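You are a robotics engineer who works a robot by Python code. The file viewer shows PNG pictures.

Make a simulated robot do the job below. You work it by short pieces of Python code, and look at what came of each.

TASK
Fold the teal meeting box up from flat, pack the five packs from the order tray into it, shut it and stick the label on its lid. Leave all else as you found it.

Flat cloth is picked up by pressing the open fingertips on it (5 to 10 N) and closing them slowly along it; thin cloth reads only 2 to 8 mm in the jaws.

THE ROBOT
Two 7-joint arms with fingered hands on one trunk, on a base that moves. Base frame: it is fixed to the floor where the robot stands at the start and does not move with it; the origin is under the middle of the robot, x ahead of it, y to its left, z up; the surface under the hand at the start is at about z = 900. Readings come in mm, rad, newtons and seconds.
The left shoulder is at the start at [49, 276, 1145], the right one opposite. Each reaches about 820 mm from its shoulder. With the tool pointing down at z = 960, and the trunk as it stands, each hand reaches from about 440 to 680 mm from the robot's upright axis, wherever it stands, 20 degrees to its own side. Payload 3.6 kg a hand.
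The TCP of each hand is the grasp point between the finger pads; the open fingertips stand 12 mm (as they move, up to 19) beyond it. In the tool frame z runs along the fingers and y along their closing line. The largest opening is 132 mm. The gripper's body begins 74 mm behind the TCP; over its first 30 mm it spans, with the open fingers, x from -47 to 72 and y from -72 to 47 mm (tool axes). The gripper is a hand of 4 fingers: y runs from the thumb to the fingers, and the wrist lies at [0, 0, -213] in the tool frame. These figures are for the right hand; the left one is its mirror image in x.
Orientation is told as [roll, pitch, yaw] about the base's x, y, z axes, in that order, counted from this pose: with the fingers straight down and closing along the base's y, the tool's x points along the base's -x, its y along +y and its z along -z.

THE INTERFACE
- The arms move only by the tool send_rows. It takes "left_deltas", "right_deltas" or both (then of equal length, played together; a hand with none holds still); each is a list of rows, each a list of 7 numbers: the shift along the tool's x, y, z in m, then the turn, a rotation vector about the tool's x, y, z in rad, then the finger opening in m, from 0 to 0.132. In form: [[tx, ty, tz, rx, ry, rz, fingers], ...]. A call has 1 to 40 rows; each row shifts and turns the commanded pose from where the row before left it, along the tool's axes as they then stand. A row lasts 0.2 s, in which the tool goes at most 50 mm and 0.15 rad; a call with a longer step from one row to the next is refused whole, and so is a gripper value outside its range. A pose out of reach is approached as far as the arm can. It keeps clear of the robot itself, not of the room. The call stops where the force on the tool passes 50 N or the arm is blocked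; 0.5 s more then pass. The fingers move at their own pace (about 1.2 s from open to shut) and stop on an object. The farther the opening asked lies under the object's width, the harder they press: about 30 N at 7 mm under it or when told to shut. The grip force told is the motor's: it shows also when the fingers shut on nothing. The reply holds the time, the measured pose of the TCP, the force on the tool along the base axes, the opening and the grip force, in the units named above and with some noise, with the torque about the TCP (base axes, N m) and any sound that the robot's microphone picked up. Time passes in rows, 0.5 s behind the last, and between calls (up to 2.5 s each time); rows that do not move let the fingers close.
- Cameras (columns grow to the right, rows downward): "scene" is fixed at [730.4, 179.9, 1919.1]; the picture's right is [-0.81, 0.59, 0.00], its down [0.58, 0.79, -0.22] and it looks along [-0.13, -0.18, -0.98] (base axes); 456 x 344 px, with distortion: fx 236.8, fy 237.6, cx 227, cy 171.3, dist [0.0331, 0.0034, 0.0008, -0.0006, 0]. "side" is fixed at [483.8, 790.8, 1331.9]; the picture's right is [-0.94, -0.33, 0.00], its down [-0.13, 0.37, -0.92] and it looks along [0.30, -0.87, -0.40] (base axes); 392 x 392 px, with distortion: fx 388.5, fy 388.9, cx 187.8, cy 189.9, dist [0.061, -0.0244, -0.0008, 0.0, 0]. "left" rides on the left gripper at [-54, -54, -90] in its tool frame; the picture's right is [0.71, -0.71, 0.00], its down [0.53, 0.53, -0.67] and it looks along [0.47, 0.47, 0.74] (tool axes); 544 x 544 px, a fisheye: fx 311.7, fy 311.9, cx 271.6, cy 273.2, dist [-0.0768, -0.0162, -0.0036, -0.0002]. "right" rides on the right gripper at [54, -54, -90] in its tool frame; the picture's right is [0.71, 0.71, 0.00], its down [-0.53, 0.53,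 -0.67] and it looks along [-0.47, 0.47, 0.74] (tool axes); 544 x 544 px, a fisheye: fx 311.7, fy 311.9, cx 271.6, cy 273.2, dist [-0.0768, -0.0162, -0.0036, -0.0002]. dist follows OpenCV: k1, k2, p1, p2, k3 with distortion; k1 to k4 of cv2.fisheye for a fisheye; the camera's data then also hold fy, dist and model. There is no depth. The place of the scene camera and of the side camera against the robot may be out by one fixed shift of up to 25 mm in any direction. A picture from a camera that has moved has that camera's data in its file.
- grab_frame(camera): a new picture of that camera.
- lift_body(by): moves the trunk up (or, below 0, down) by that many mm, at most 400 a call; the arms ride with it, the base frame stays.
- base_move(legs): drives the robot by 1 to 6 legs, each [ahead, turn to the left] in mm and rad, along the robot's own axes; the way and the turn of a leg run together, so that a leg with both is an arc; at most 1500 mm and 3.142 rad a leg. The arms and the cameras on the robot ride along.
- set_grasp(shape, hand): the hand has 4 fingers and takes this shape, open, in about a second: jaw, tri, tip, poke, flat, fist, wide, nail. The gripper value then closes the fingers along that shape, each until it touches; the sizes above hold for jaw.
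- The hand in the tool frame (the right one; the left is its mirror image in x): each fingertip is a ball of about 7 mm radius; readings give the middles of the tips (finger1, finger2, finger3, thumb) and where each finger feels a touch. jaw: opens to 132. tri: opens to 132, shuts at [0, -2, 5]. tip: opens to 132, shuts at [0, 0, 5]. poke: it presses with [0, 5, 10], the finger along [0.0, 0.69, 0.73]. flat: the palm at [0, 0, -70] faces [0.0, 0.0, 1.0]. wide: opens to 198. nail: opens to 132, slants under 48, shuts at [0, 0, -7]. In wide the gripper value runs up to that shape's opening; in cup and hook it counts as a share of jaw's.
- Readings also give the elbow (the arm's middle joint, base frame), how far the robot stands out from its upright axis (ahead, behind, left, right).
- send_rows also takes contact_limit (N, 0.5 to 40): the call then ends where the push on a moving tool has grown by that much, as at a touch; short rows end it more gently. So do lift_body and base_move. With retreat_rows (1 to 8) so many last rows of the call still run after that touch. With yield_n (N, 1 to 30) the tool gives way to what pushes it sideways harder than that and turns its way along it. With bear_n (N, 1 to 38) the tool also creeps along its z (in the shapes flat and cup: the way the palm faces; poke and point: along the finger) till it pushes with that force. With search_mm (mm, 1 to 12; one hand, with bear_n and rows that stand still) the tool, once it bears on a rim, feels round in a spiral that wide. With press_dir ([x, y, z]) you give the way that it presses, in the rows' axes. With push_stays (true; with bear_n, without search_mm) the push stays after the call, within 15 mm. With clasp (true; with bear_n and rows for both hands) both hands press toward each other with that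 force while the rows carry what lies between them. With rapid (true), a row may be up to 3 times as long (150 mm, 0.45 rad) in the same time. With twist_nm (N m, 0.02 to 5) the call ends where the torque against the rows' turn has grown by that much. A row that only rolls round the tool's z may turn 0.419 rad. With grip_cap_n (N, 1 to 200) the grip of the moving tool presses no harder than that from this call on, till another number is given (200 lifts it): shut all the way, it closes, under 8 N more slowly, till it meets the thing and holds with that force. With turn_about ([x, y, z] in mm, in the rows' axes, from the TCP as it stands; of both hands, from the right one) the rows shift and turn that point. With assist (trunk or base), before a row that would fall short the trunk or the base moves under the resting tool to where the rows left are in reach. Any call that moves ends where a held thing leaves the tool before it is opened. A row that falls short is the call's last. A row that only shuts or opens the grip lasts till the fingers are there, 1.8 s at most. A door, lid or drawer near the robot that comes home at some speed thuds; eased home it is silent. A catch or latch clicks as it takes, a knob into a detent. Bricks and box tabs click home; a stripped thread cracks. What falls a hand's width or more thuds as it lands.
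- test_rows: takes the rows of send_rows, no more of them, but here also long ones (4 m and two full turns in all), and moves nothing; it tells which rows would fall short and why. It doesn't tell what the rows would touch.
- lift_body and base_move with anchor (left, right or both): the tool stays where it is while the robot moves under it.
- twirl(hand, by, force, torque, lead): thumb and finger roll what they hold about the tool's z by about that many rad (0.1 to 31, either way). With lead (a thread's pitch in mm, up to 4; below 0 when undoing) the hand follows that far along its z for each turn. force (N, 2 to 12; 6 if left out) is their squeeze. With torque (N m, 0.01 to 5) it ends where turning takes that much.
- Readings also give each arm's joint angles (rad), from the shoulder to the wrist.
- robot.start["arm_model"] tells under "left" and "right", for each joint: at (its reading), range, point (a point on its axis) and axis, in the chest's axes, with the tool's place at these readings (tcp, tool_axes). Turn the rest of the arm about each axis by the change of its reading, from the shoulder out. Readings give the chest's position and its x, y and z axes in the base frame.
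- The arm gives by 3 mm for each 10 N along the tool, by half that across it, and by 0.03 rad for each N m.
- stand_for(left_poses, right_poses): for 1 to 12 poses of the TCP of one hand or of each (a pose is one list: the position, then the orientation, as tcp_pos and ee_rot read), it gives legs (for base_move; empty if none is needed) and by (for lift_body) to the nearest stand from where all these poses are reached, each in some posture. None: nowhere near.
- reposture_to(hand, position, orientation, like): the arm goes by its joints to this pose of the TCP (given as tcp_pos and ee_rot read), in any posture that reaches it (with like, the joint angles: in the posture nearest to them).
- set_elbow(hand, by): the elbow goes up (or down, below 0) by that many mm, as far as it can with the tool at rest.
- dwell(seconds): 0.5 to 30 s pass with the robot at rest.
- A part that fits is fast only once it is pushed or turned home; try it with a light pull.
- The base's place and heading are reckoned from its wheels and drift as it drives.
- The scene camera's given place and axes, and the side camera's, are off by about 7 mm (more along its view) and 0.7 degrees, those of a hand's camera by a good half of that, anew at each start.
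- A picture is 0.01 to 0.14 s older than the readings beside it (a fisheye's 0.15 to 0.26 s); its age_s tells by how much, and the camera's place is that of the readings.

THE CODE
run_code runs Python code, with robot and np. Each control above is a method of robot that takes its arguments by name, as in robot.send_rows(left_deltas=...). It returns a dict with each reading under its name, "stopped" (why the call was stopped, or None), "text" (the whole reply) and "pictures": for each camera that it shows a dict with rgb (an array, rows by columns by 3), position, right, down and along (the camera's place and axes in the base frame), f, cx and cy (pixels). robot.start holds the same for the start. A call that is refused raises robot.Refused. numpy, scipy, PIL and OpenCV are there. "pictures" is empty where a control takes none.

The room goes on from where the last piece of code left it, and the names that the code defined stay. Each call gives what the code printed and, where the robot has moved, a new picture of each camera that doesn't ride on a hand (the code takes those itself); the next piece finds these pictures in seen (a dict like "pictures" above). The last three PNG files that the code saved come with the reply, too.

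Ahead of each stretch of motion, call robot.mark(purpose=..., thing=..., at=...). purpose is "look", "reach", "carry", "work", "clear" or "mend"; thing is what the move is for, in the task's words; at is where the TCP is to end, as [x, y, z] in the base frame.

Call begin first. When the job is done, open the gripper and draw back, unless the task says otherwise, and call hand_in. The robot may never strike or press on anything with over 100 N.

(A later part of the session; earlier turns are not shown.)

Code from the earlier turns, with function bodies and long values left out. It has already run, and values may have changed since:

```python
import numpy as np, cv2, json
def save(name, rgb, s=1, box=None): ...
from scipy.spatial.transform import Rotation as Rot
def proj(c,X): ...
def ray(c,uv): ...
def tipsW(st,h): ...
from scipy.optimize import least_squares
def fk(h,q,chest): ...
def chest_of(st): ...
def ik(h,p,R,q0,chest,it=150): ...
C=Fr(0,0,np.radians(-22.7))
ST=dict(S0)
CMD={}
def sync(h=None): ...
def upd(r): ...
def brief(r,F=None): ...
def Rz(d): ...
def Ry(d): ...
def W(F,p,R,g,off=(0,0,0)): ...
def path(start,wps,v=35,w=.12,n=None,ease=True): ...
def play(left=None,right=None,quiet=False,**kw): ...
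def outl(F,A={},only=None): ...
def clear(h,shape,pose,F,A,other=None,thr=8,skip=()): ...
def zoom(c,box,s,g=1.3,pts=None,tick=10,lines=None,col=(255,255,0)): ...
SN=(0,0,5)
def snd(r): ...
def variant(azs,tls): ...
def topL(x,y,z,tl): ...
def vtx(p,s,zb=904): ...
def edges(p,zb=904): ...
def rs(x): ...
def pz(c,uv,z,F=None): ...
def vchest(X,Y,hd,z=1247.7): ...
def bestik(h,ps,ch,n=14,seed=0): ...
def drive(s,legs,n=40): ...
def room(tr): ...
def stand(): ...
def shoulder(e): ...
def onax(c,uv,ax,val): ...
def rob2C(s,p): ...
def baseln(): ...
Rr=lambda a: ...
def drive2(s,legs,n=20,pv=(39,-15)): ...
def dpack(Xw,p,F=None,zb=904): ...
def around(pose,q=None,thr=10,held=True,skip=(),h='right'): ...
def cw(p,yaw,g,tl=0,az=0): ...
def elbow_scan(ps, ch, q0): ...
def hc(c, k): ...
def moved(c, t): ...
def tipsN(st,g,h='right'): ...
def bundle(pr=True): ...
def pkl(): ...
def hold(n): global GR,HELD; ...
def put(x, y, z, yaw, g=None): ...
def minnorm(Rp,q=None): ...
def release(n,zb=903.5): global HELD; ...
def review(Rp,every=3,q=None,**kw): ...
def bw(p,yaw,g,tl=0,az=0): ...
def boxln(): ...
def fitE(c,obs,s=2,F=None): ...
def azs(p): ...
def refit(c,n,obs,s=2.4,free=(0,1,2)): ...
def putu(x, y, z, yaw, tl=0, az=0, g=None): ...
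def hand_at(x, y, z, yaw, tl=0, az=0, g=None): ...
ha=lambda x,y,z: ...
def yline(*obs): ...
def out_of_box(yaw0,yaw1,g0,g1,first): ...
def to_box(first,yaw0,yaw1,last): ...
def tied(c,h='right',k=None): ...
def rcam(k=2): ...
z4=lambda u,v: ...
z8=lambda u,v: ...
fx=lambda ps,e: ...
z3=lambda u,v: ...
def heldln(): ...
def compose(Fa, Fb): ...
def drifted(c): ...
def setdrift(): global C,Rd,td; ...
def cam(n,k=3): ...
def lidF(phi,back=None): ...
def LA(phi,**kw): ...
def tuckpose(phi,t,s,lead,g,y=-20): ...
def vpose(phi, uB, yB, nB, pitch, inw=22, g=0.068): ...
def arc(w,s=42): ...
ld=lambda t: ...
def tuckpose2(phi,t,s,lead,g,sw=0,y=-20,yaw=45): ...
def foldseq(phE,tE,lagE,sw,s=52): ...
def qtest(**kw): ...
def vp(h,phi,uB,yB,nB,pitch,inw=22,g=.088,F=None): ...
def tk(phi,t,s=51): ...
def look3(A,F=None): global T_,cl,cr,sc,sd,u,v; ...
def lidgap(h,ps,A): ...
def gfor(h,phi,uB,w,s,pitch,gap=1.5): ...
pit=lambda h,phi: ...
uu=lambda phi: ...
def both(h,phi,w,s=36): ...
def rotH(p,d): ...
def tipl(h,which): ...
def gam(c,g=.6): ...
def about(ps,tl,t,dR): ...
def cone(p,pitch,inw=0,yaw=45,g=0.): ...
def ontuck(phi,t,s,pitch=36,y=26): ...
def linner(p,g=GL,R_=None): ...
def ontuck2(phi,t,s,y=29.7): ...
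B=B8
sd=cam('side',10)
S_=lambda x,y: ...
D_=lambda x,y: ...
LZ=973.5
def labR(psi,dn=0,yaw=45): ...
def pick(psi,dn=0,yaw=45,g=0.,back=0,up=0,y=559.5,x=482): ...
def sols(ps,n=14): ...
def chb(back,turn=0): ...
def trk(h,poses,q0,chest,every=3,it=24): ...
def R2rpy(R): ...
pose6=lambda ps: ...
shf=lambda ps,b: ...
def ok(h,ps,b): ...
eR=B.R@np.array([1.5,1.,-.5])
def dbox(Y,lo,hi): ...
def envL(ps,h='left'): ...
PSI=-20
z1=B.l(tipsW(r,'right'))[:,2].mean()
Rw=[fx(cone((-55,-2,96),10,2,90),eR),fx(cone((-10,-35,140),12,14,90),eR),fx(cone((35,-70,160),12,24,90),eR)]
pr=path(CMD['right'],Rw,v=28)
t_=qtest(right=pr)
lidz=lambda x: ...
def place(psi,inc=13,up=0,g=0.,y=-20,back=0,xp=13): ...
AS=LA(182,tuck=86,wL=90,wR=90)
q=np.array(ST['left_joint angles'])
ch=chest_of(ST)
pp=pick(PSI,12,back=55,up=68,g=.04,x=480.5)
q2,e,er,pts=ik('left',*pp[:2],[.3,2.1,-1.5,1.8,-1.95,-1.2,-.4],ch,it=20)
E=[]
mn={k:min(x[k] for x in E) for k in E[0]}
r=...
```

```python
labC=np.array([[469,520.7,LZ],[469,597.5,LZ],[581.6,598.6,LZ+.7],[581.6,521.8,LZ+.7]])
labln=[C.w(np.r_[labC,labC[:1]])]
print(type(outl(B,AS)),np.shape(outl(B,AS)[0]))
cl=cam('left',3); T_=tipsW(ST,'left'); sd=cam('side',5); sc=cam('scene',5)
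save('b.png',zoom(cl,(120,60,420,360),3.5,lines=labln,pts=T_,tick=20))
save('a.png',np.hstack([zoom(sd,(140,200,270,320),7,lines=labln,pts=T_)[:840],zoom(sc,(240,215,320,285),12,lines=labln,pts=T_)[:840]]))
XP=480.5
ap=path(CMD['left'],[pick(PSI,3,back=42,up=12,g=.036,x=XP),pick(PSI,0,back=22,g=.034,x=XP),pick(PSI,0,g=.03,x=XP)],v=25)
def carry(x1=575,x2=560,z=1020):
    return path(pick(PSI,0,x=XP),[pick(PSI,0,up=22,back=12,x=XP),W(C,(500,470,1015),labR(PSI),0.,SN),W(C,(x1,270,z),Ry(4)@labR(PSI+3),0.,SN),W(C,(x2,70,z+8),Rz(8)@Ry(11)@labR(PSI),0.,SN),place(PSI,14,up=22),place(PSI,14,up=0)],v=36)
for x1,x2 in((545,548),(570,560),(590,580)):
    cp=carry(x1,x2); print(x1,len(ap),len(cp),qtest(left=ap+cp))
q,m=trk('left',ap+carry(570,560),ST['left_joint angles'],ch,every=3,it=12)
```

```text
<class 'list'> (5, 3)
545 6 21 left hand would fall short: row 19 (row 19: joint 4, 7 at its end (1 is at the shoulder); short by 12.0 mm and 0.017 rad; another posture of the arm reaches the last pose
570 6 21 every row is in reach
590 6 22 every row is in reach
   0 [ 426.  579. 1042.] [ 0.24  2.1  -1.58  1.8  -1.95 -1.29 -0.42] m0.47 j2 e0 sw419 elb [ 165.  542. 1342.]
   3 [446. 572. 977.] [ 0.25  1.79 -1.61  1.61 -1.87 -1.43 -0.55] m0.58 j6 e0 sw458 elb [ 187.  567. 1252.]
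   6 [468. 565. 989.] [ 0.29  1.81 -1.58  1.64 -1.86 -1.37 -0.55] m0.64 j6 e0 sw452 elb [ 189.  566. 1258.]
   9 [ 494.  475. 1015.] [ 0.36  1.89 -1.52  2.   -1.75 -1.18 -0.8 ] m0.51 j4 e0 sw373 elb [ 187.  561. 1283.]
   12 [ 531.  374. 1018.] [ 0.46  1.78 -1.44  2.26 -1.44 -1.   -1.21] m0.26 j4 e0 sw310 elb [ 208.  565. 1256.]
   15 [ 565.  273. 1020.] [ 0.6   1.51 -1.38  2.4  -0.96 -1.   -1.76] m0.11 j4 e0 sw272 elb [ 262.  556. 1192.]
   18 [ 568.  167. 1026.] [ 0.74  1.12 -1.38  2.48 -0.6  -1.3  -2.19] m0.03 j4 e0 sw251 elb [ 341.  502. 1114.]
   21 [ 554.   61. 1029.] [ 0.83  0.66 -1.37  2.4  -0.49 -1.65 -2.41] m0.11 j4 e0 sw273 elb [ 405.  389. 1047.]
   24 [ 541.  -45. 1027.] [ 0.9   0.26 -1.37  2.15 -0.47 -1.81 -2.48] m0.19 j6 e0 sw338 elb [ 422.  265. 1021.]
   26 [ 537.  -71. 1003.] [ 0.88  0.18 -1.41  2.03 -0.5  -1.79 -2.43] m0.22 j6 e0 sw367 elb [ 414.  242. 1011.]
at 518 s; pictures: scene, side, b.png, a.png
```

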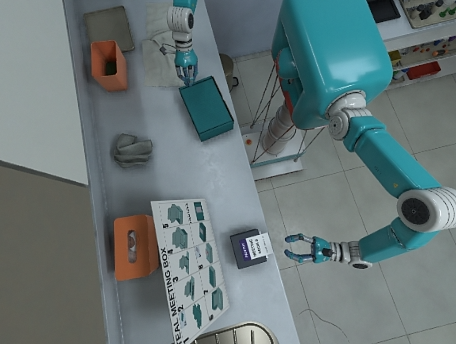

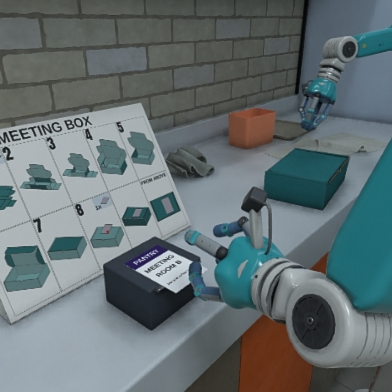

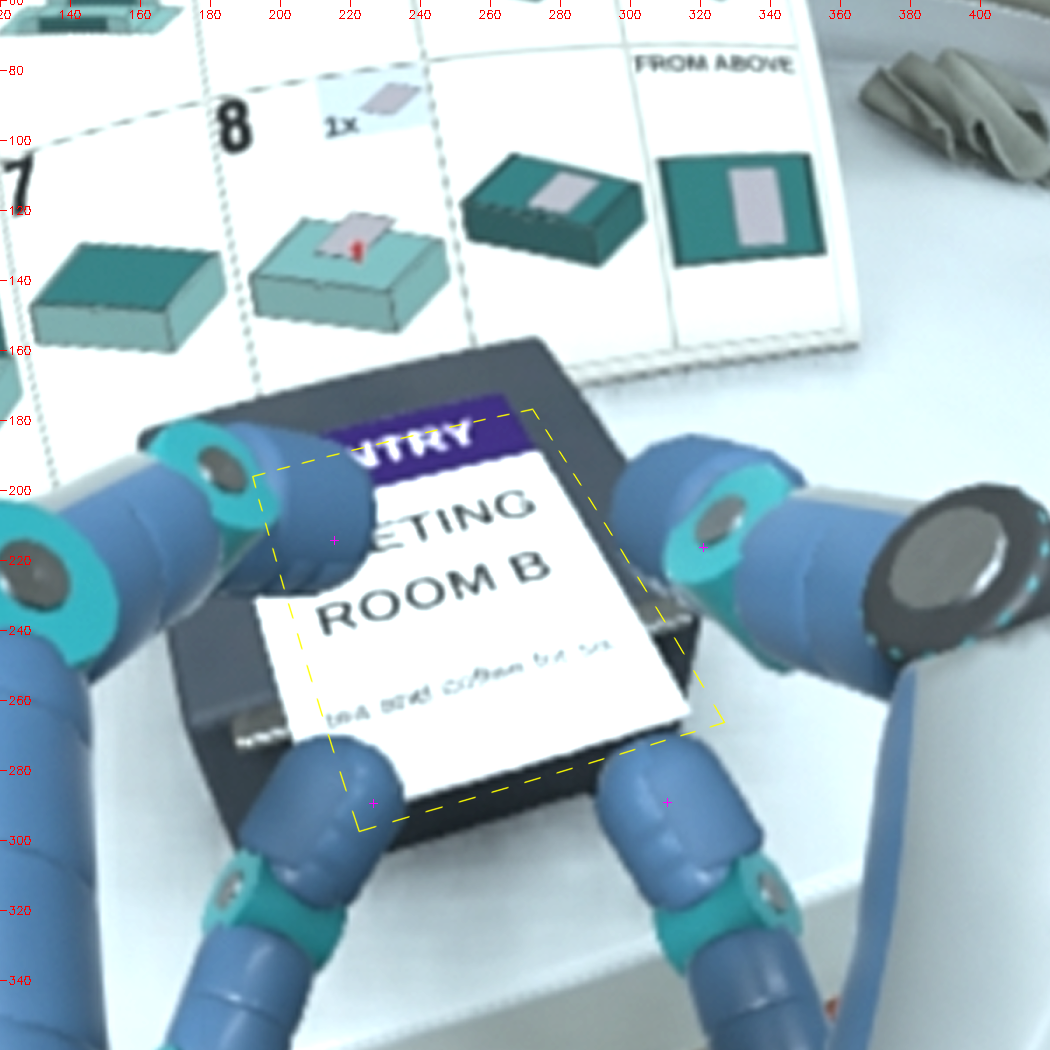

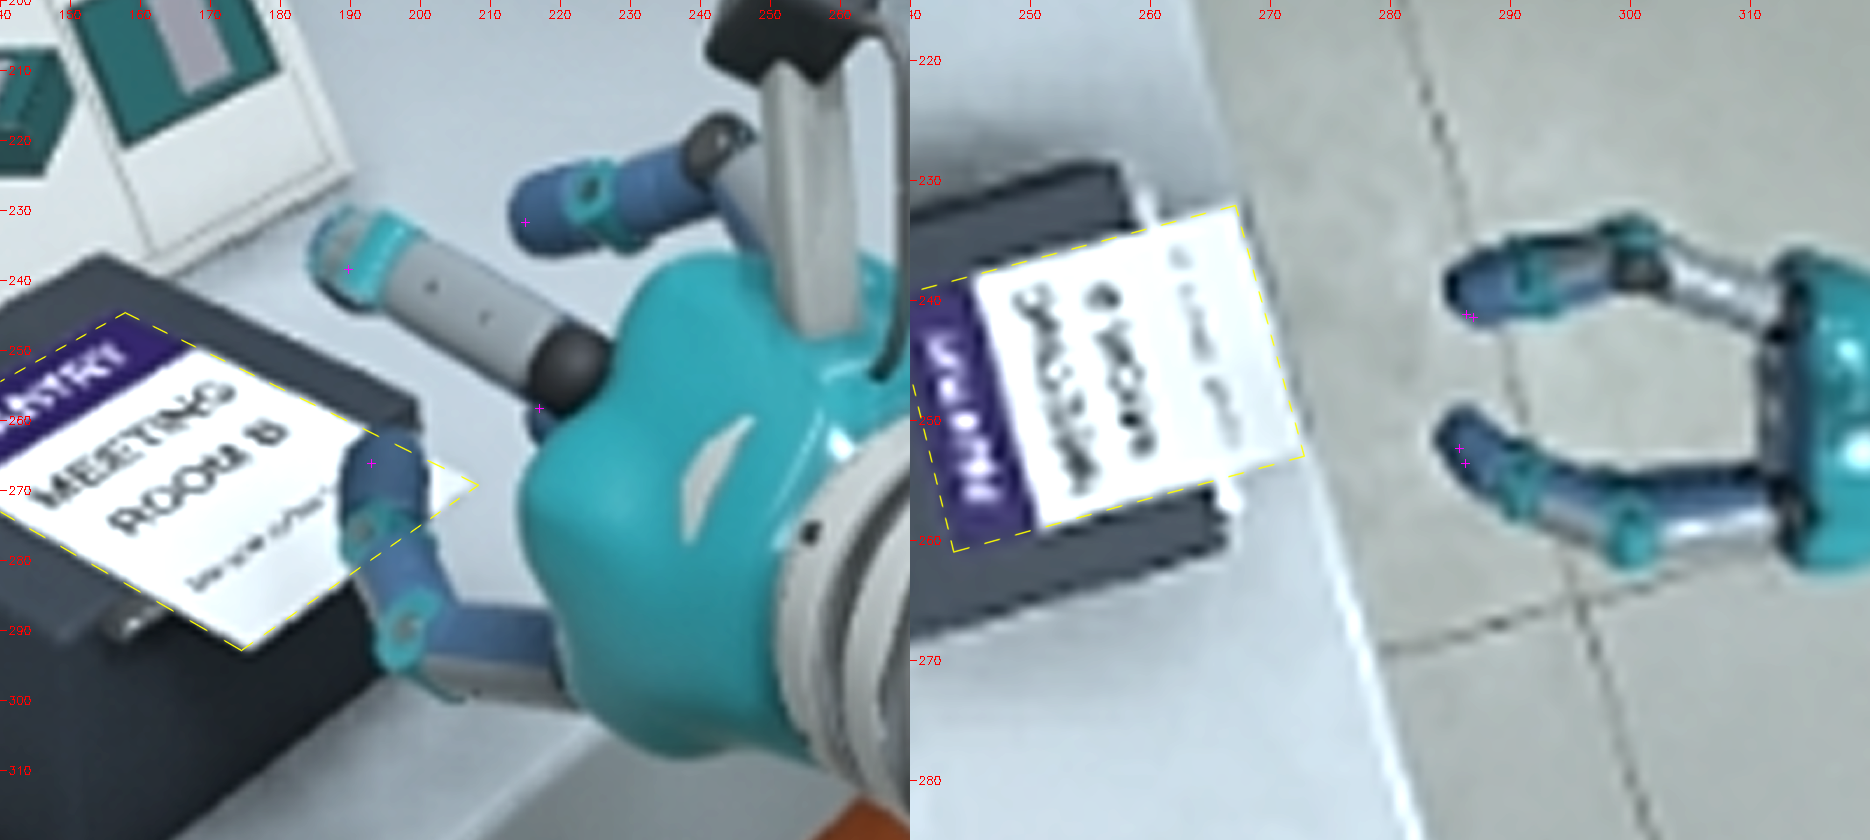

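```python
YL=564.5; eL=np.array([.8,.1,.1])
ap=path(CMD['left'],[fx(pick(PSI,4,back=44,up=14,g=.038,x=XP,y=YL),eL),fx(pick(PSI,0,back=28,g=.036,x=XP,y=YL),eL)],v=22)
robot.mark(purpose='reach',thing='label',at=[float(x) for x in pick(PSI,0,x=XP,y=YL)[0]])
r=play(left=ap+ap[-1:]); print(r['stopped'],snd(r))
cl1=cl; cl=cam('left',3); T_=tipsW(ST,'left'); sd=cam('side',5); sc=cam('scene',5); print(C.l(T_).round(1))
save('b.png',zoom(cl,(120,60,420,360),3.5,lines=labln,pts=T_,tick=20))
save('a.png',np.hstack([zoom(sd,(130,230,260,350),7,lines=labln,pts=T_)[:840],zoom(sc,(230,215,310,285),12,lines=labln,pts=T_)[:840]]))
```

```text
t 519.5 stopped: None
left pos [448.6 575.8 974.3] err [-0.2  0.4  0.9] rerr [0.001 0.003 0.   ] F [0.2 1.  0.3] w 36.4 0.1 q [ 0.23  1.78 -1.58  1.58 -1.87 -1.44 -0.54] elb [ 188.  569. 1247.]
right pos [ 623.9 -110.1 1064. ] err [ 0.6  1.1 -3. ] rerr [-0.     0.003  0.001] F [-0.2 -0.5  0.7] w 0.0 11.5 q [ 1.62  0.88 -1.45  1.69 -1.27  0.99  0.83] elb [ 442. -445. 1286.]
  > left joints allow a turn about the tool's z of: [2.443, -3.491]
None None
[[459.5 591.2 992.8]
 [459.2 590.5 956.5]
 [447.5 557.4 956.8]
 [447.7 557.4 992.2]]
at 520 s; pictures: scene, side, b.png, a.png
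```

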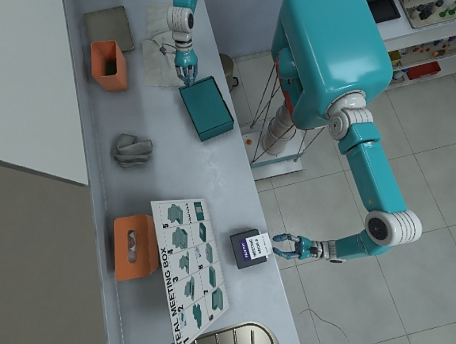

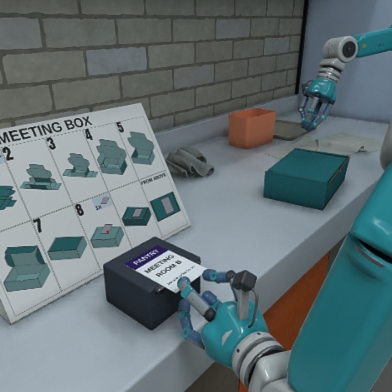

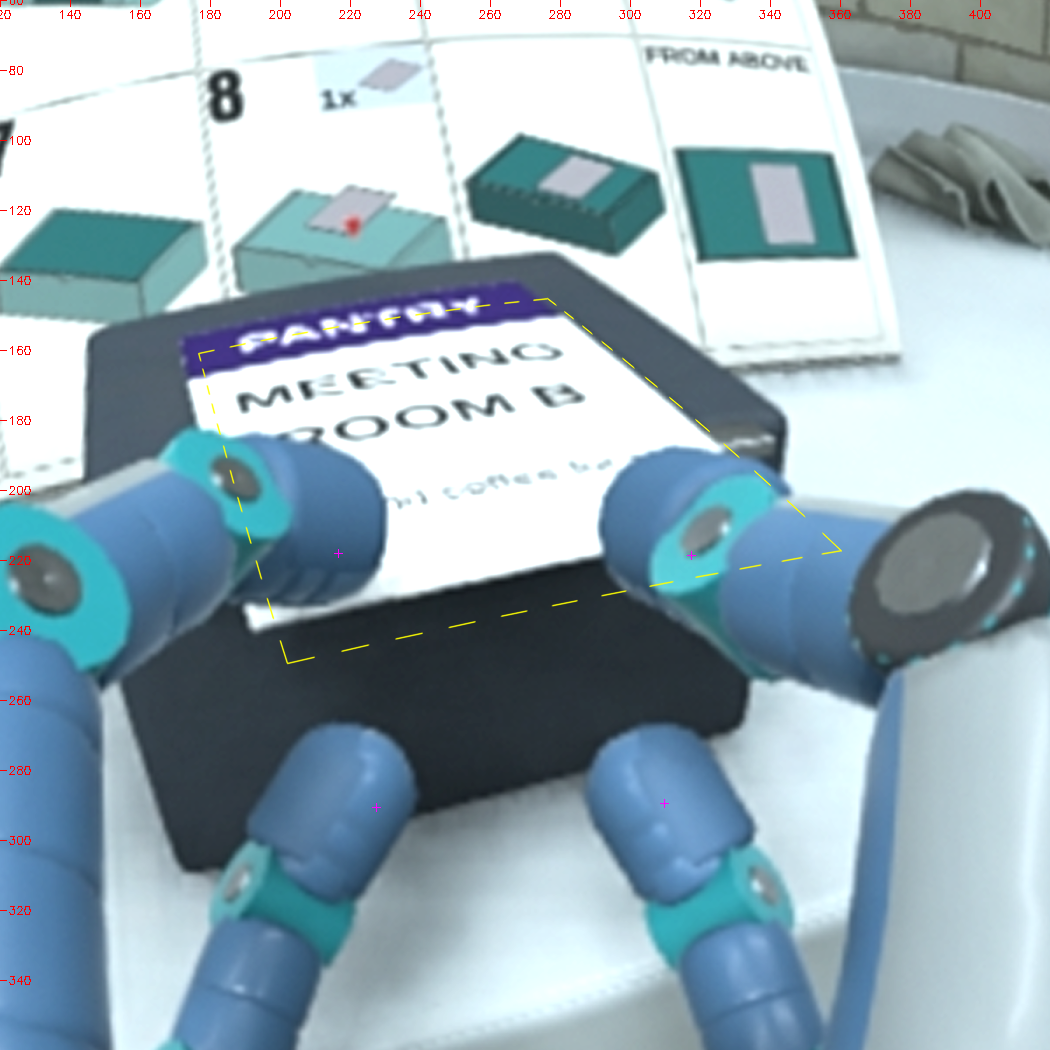

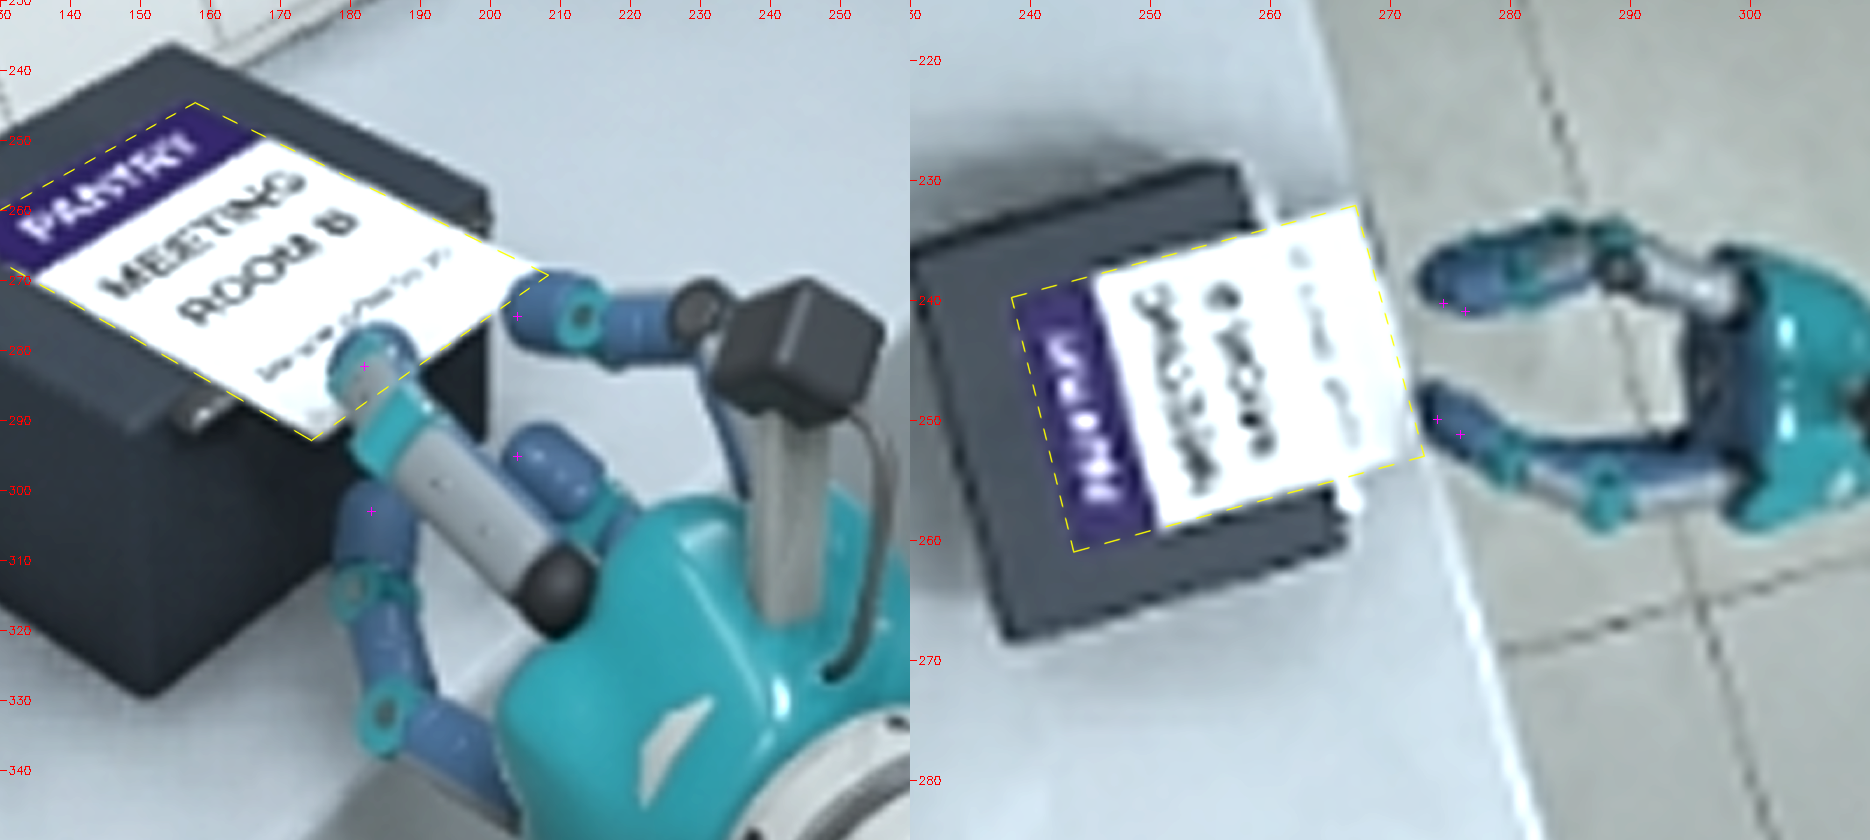

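```python
LW,LL=77.,112.5
LV={'FR':(0,-LW/2),'FL':(0,LW/2),'BR':(LL,-LW/2),'BL':(LL,LW/2),'mR':(86.2,-LW/2),'mL':(86.2,LW/2)}
def labres(obs,o,R_):
    e=[]
    for c,uv,k in obs:
        if isinstance(k,tuple):
            a,b=[o+R_@np.r_[LV[j],0] for j in k]; n=np.cross(a-c['position'],b-c['position']); n/=np.linalg.norm(n); e+=[n@ray(c,uv)[0]*c['f']]
        else: e+=list(proj(c,o+R_@np.r_[LV[k],0])-uv)
    return np.array(e)
Z_=lambda c,x,y,k:(c,np.array([120+x/3.5,60+y/3.5]),k)
obsL=[Z_(cl1,503,395,'BR'),Z_(cl1,688,712,'FR'),Z_(cl1,540,452,'mR'),Z_(cl1,410,797,('FR','FL')),Z_(cl1,258,600,('FL','BL')),Z_(cl1,290,735,('FL','BL')),
Z_(cl,522,283,'BR'),Z_(cl,182,338,'BL'),Z_(cl,252,630,'FL'),Z_(cl,600,555,('FR','FL')),Z_(cl,720,440,('FR','BR')),Z_(cl,187,378,'mL'),Z_(cl,562,314,'mR')]
def rotc(c,a,b):
    d=dict(c); M=Rot.from_rotvec(a*np.array(c['right'])+b*np.array(c['down'])).as_matrix()
    for k in('right','down','along'): d[k]=M@np.array(c[k])
    return d
for w in(1000,3,):
    f=lambda p:np.r_[labres([(rotc(c,*np.radians(p[4:6])),uv,k) for c,uv,k in obsL],C.w(p[:3]),C.R@Rz(p[3])),p[4:6]*w]
    o=least_squares(f,[469,560,974,0,0,0]); print(o.x.round(1),np.abs(o.fun).max().round(1),o.fun.std().round(2))
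```

```text
[472.  563.8 977.5   0.8   0.    0. ] 3.7 1.79
[470.9 560.6 978.1   0.2   0.2   1.1] 3.3 1.49
at 520 s; pictures: none, as the robot has not moved
```

```python
LZ=977.; XP=483.5; YL=563.; eL=np.array([0,.3,.8])
ap=path(CMD['left'],[fx(pick(PSI,0,back=16,g=.034,x=XP,y=YL),eL),fx(pick(PSI,0,g=.027,x=XP,y=YL),eL)],n=4)
robot.mark(purpose='reach',thing='label',at=[float(x) for x in ap[-1][0]])
r=play(left=ap+[(ap[-1][0],ap[-1][1],0.)]*3,grip_cap_n=14); print(r['stopped'],snd(r))
labC=np.array([[471.5,524.3,977.7],[471,601.3,977.7],[583.5,602.3,977.7],[584,525.3,977.7]]); labln=[C.w(np.r_[labC,labC[:1]])]
cl=cam('left',3); T_=tipsW(ST,'left'); sd=cam('side',5); sc=cam('scene',5); print(C.l(T_).round(1))
save('b.png',zoom(cl,(120,60,420,360),3.5,lines=labln,pts=T_,tick=20))
save('a.png',np.hstack([zoom(sd,(110,220,240,340),7,pts=T_)[:840],zoom(sc,(225,215,305,285),12,pts=T_)[:840]]))
```

```text
t 523.2 stopped: None
left pos [480.3 564.  976. ] err [ 1.3 -0.4 -0.2] rerr [-0.     0.01   0.002] F [ 3.3  1.2 -2.7] w 1.4 13.1 q [ 0.28  1.77 -1.54  1.61 -1.86 -1.34 -0.54] elb [ 192.  567. 1250.]
right pos [ 624.9 -110.  1061.8] err [ 1.6  1.2 -5.2] rerr [-0.001  0.006  0.004] F [-0.4  1.1  0.8] w 0.0 12.0 q [ 1.62  0.88 -1.45  1.69 -1.27  0.99  0.83] elb [ 442. -445. 1286.]
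  > left_mean force: [1.36, -0.06, -0.42]
  > left_touch: [[-2.7, 0.5, 5.0], [-3.2, 8.1, 12.3], [3.2, -2.1, 4.8], -]
  > right_mean force: [0.07, 0.29, -0.09]
  > left joints allow a turn about the tool's z of: [2.443, -3.491]
None None
[[486.7 566.  979.8]
 [487.6 568.3 969.1]
 [483.5 557.9 971.3]
 [483.7 558.9 979.8]]
at 523 s; pictures: scene, side, b.png, a.png
```

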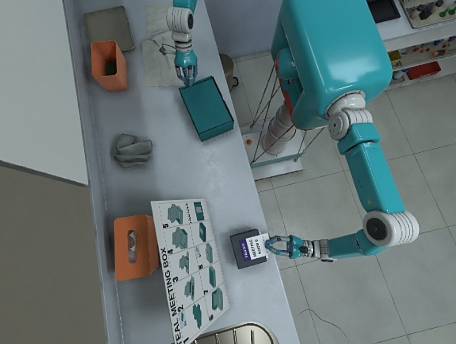

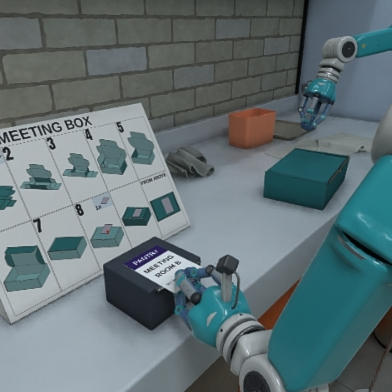

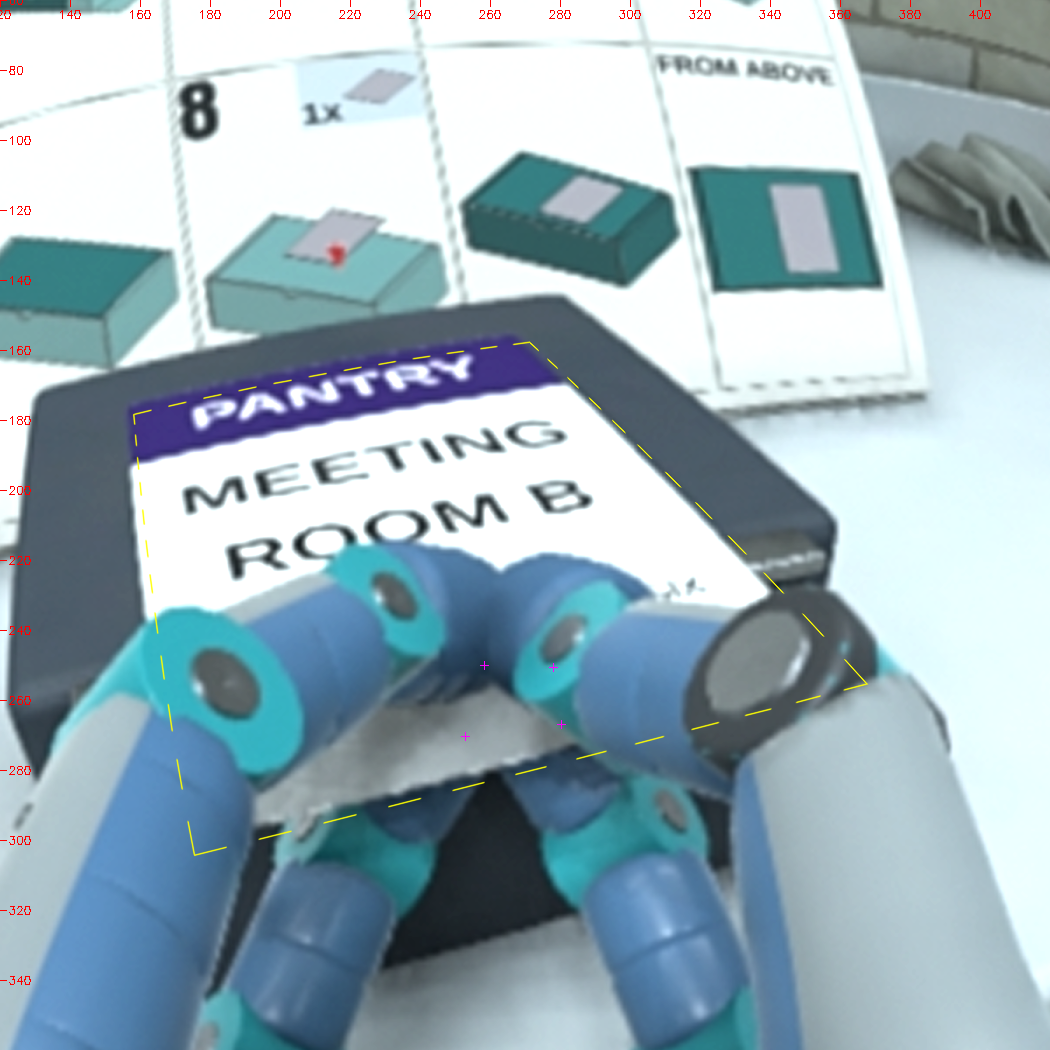

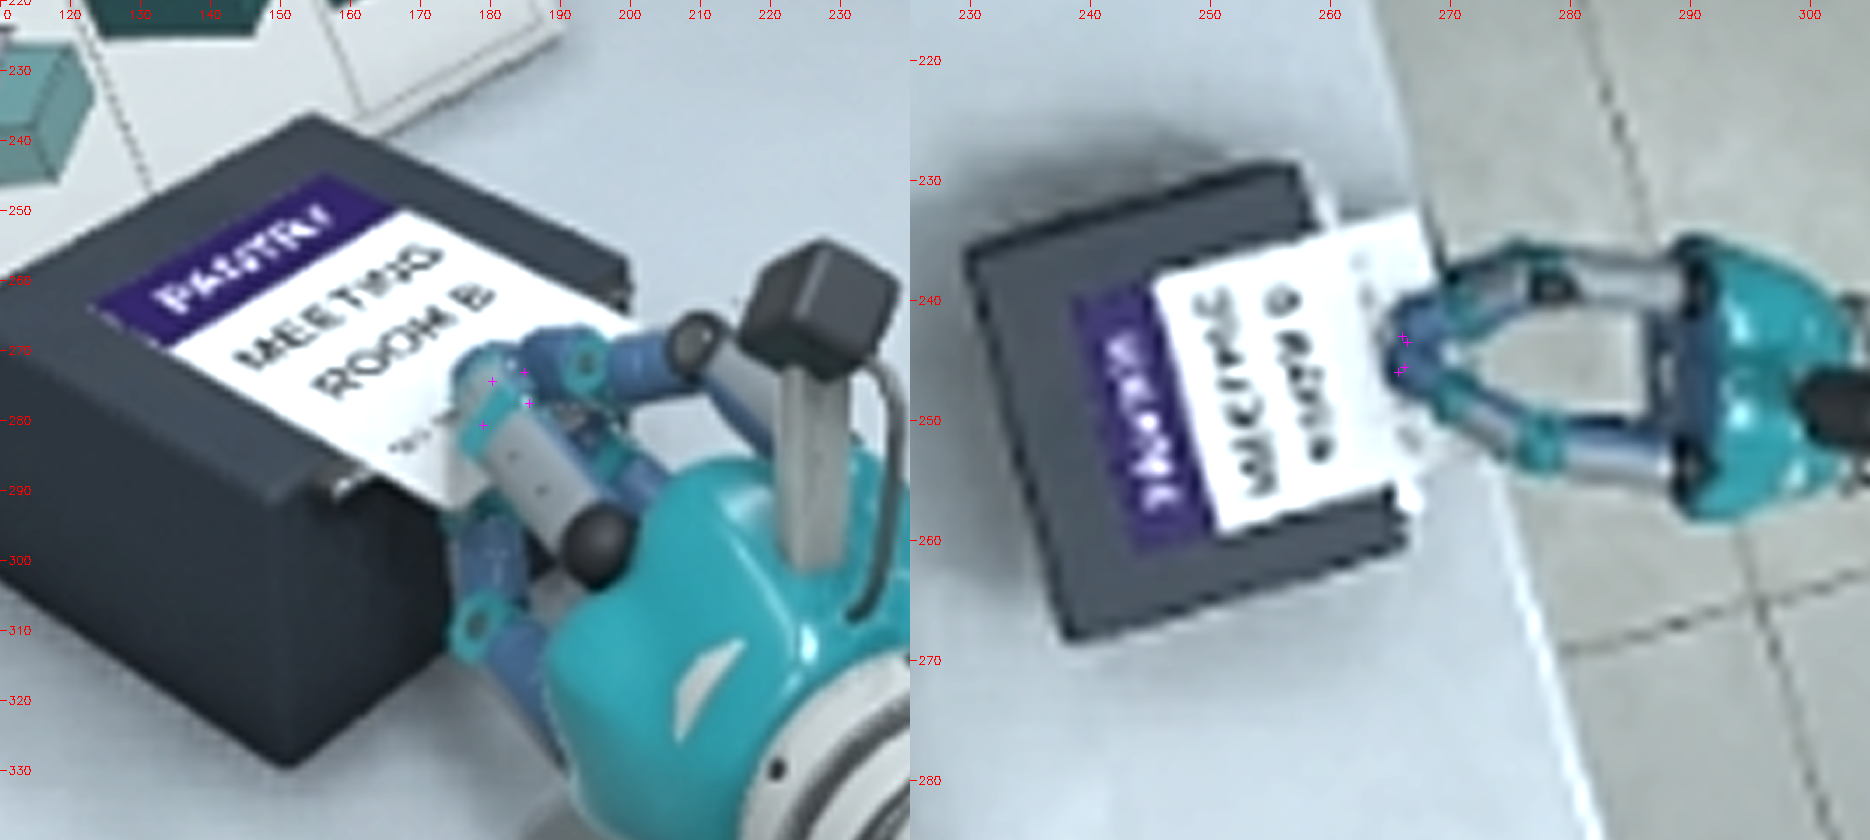

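```python
p0,R0,_=CMD['left']
pl=[(p0+C.R@np.array(d,float),R0,0.) for d in((-1.5,0,.8),(-4,0,3),(-8,0,8),(-11,0,14),(-13,0,21))]
robot.mark(purpose='carry',thing='label',at=[float(x) for x in place(PSI,14)[0]])
r=play(left=pl+pl[-1:]*2,contact_limit=12); print(r['stopped'],snd(r))
cl=cam('left',3); T_=tipsW(ST,'left'); sd=cam('side',5); sc=cam('scene',5); print(C.l(T_).round(1))
lab2=[x+CMD['left'][0]-p0 for x in labln]
save('b.png',zoom(cl,(120,60,420,360),3.5,lines=lab2,pts=T_,tick=20))
save('a.png',np.hstack([zoom(sd,(110,210,240,330),7,pts=T_)[:840],zoom(sc,(225,215,305,285),12,pts=T_)[:840]]))
```

```text
t 524.7 stopped: stopped in row 4 (left hand): the force on the tool changed by as much as was asked; the commanded pose now lies on the row's line, as far along as the tool got
left pos [469.3 562.6 978.7] err [  3.4  -1.8 -18.5] rerr [-0.002  0.014 -0.002] F [-6.1 -0.5 -7.7] w 1.9 14.1 q [ 0.26  1.79 -1.55  1.63 -1.86 -1.36 -0.55] elb [ 189.  567. 1255.]
right pos [ 624.5 -110.5 1063.9] err [ 1.2  0.7 -3.1] rerr [0.001 0.005 0.002] F [-0.1 -0.5  0.2] w 0.0 12.2 q [ 1.62  0.88 -1.45  1.69 -1.27  0.99  0.83] elb [ 442. -445. 1286.]
  > left_touch: [[-3.0, 0.9, 5.0], [-3.2, 8.2, 11.6], [3.0, -2.7, 4.7], [0.5, -2.7, 5.3]]
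  > left joints allow a turn about the tool's z of: [2.443, -3.491]
  > stopped in row 4 (left hand): the force on the tool changed by as much as was asked; the commanded pose now lies on the row's line, as far along as the tool got
stopped in row 4 (left hand): the force on the tool changed by as much as was asked; the commanded pose now lies on the row's line, as far along as the tool got None
[[475.8 564.6 982.5]
 [476.1 567.4 972.2]
 [472.7 557.2 973.7]
 [471.7 557.2 983.4]]
at 525 s; pictures: scene, side, b.png, a.png
```

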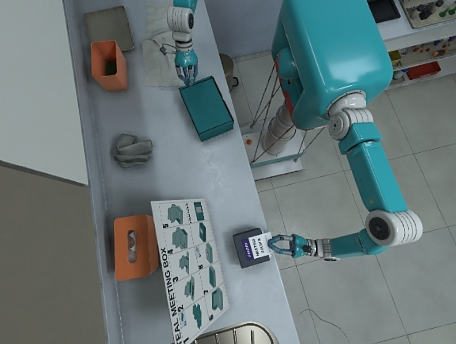

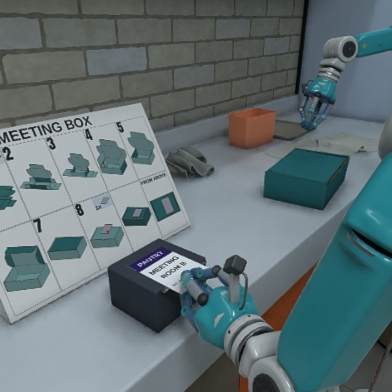

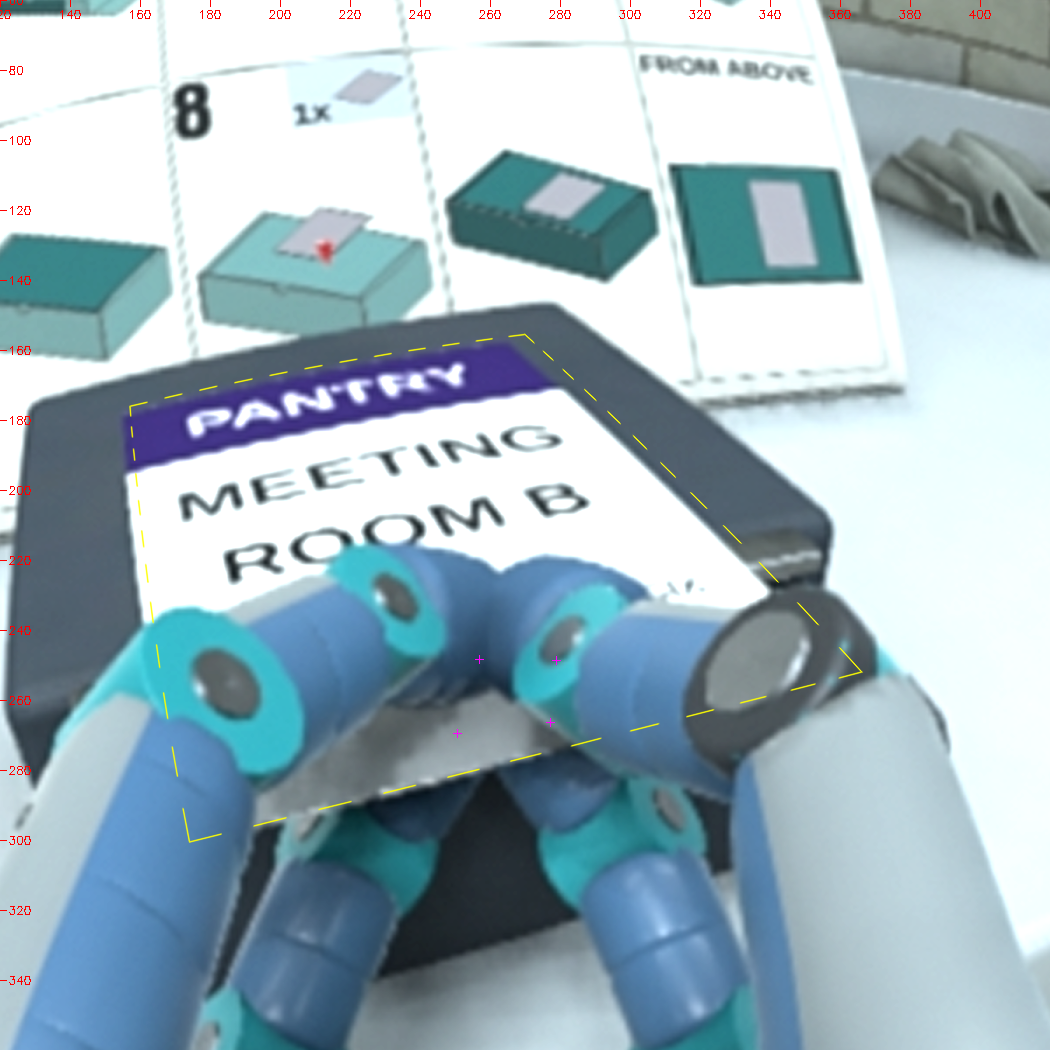

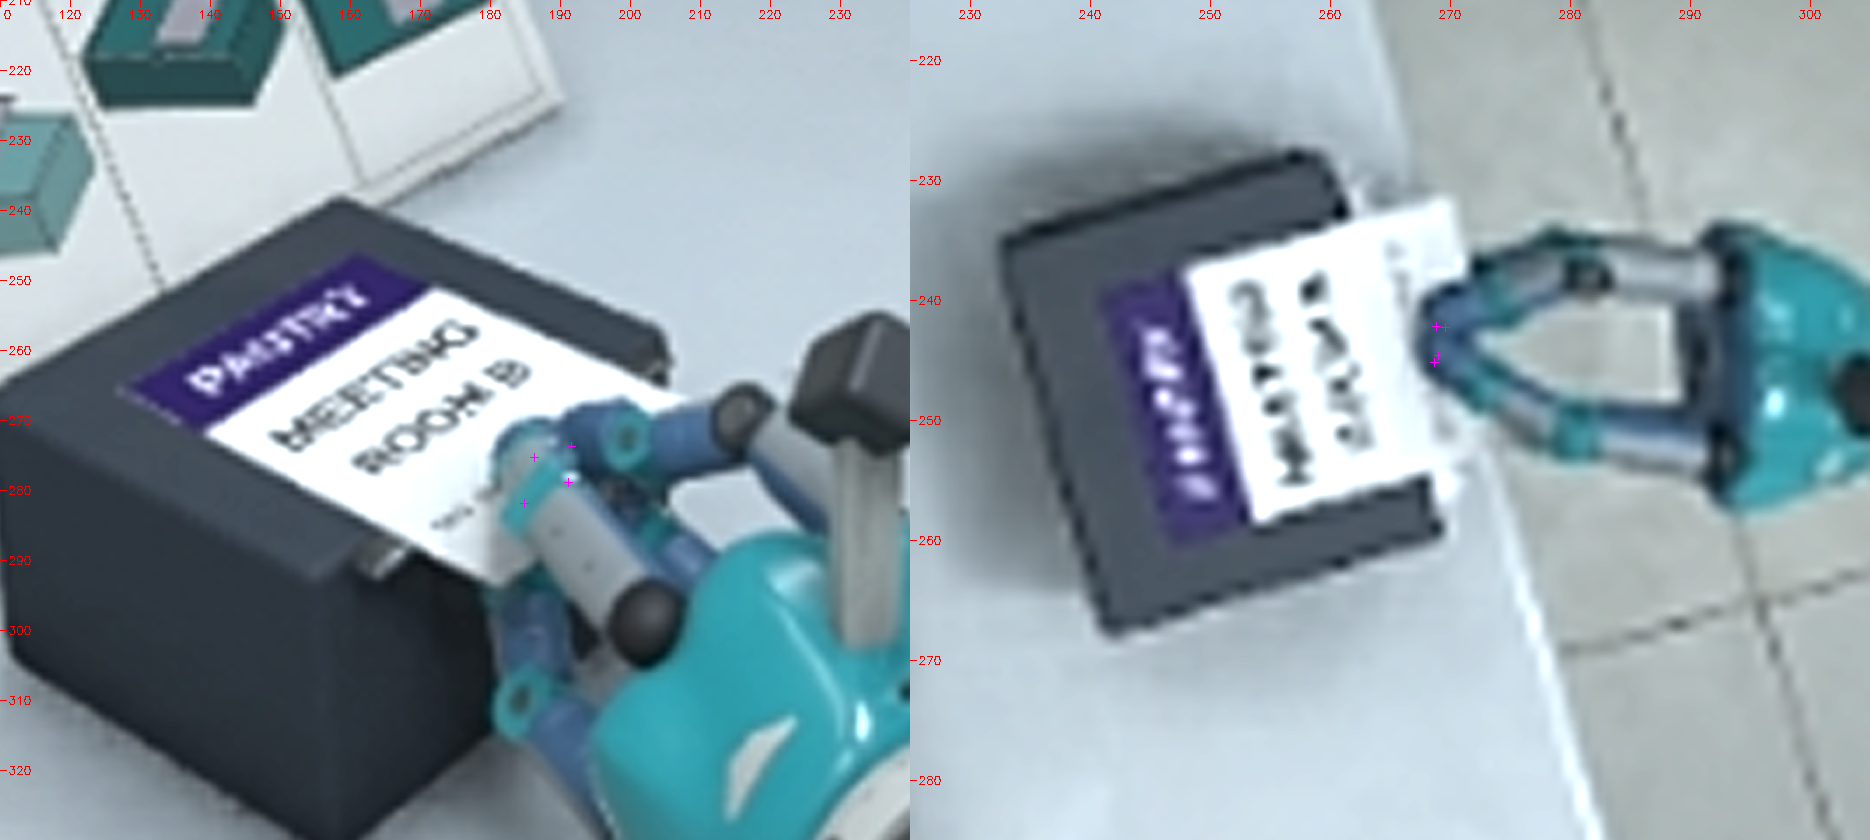

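```python
print(C.l(CMD['left'][0]).round(1),C.l(p0).round(1))
pc=CMD['left'][0]; tgt=p0+C.R@np.array([1.,0,-.3])
pl=path((pc,R0,0.),[(pc+(tgt-pc)*.45+[0,0,-1.],R0,0.),(tgt,R0,0.)],n=4)
robot.mark(purpose='mend',thing='label dispenser',at=[float(x) for x in tgt])
CMD['left']=(pc,CMD['left'][1],0.)
r=play(left=pl+pl[-1:],contact_limit=25); print(r['stopped'],snd(r))
if not r['stopped']:
    p1=p0+C.R@np.array([-4.2,1.2,.8])
    r=play(left=[(tgt,R0,.018),(p0+C.R@np.array([-3,.8,.5]),R0,.018),(p1,R0,.018),(p1,R0,0.),(p1,R0,0.),(p1,R0,0.)]); print(r['stopped'],snd(r))
cl=cam('left',3); T_=tipsW(ST,'left'); sd=cam('side',5); sc=cam('scene',5); print(C.l(T_).round(1),np.round(ST['left_fingertips'],1))
save('b.png',zoom(cl,(120,60,420,360),3.5,lines=labln,pts=T_,tick=20))
save('a.png',np.hstack([zoom(sd,(110,220,240,340),7,pts=T_)[:840],zoom(sc,(225,215,305,285),12,pts=T_)[:840]]))
```

```text
[469.3 562.6 978.7] [478.9 564.4 976.2]
t 526.2 stopped: None
left pos [478.6 565.9 976.3] err [-1.3  1.5  0.4] rerr [-0.002 -0.005 -0.002] F [-8.6  0.9 -4.8] w 2.3 13.9 q [ 0.27  1.76 -1.54  1.59 -1.86 -1.35 -0.54] elb [ 191.  567. 1242.]
right pos [ 623.7 -109.9 1063. ] err [ 0.4  1.3 -4. ] rerr [0.001 0.005 0.002] F [ 0.5 -0.7 -0.5] w 0.0 12.1 q [ 1.62  0.88 -1.45  1.69 -1.27  0.99  0.83] elb [ 442. -445. 1286.]
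  > left_touch: [[-3.6, 0.9, 5.8], [-3.3, 8.1, 10.9], [3.4, -1.3, 5.3], [-0.2, -2.5, 4.3]]
  > left joints allow a turn about the tool's z of: [2.443, -3.491]
None None
t 530.4 stopped: None
left pos [477.8 568.  976.4] err [ 3.1  2.3 -0.6] rerr [ 0.003 -0.002  0.006] F [-0.2  0.6 -4.8] w 0.7 14.0 q [ 0.26  1.77 -1.53  1.6  -1.86 -1.35 -0.55] elb [ 192.  568. 1246.]
right pos [ 625.7 -110.4 1062.3] err [ 2.4  0.7 -4.7] rerr [-0.003  0.006  0.003] F [ 0.2  0.4 -0.1] w 0.0 12.1 q [ 1.62  0.88 -1.45  1.69 -1.27  0.99  0.83] elb [ 442. -445. 1286.]
  > left_mean force: [-0.51, 1.74, -3.95]
  > left_touch: [-, [-3.0, 9.0, 13.1], [3.2, -2.2, 5.4], [-0.4, -3.4, 4.6]]
  > right_mean force: [-0.01, 0.24, -0.04]
  > left joints allow a turn about the tool's z of: [2.443, -3.491]
None None
[[484.1 570.  980.3]
 [486.2 572.9 968.7]
 [481.3 562.7 971.4]
 [481.4 562.5 980.8]] [[-5.6  0.1  5.3]
 [ 0.2 10.7  6.3]
 [ 6.2  0.8  5.1]
 [-0.3 -5.9  5.2]]
at 530 s; pictures: scene, side, b.png, a.png
```

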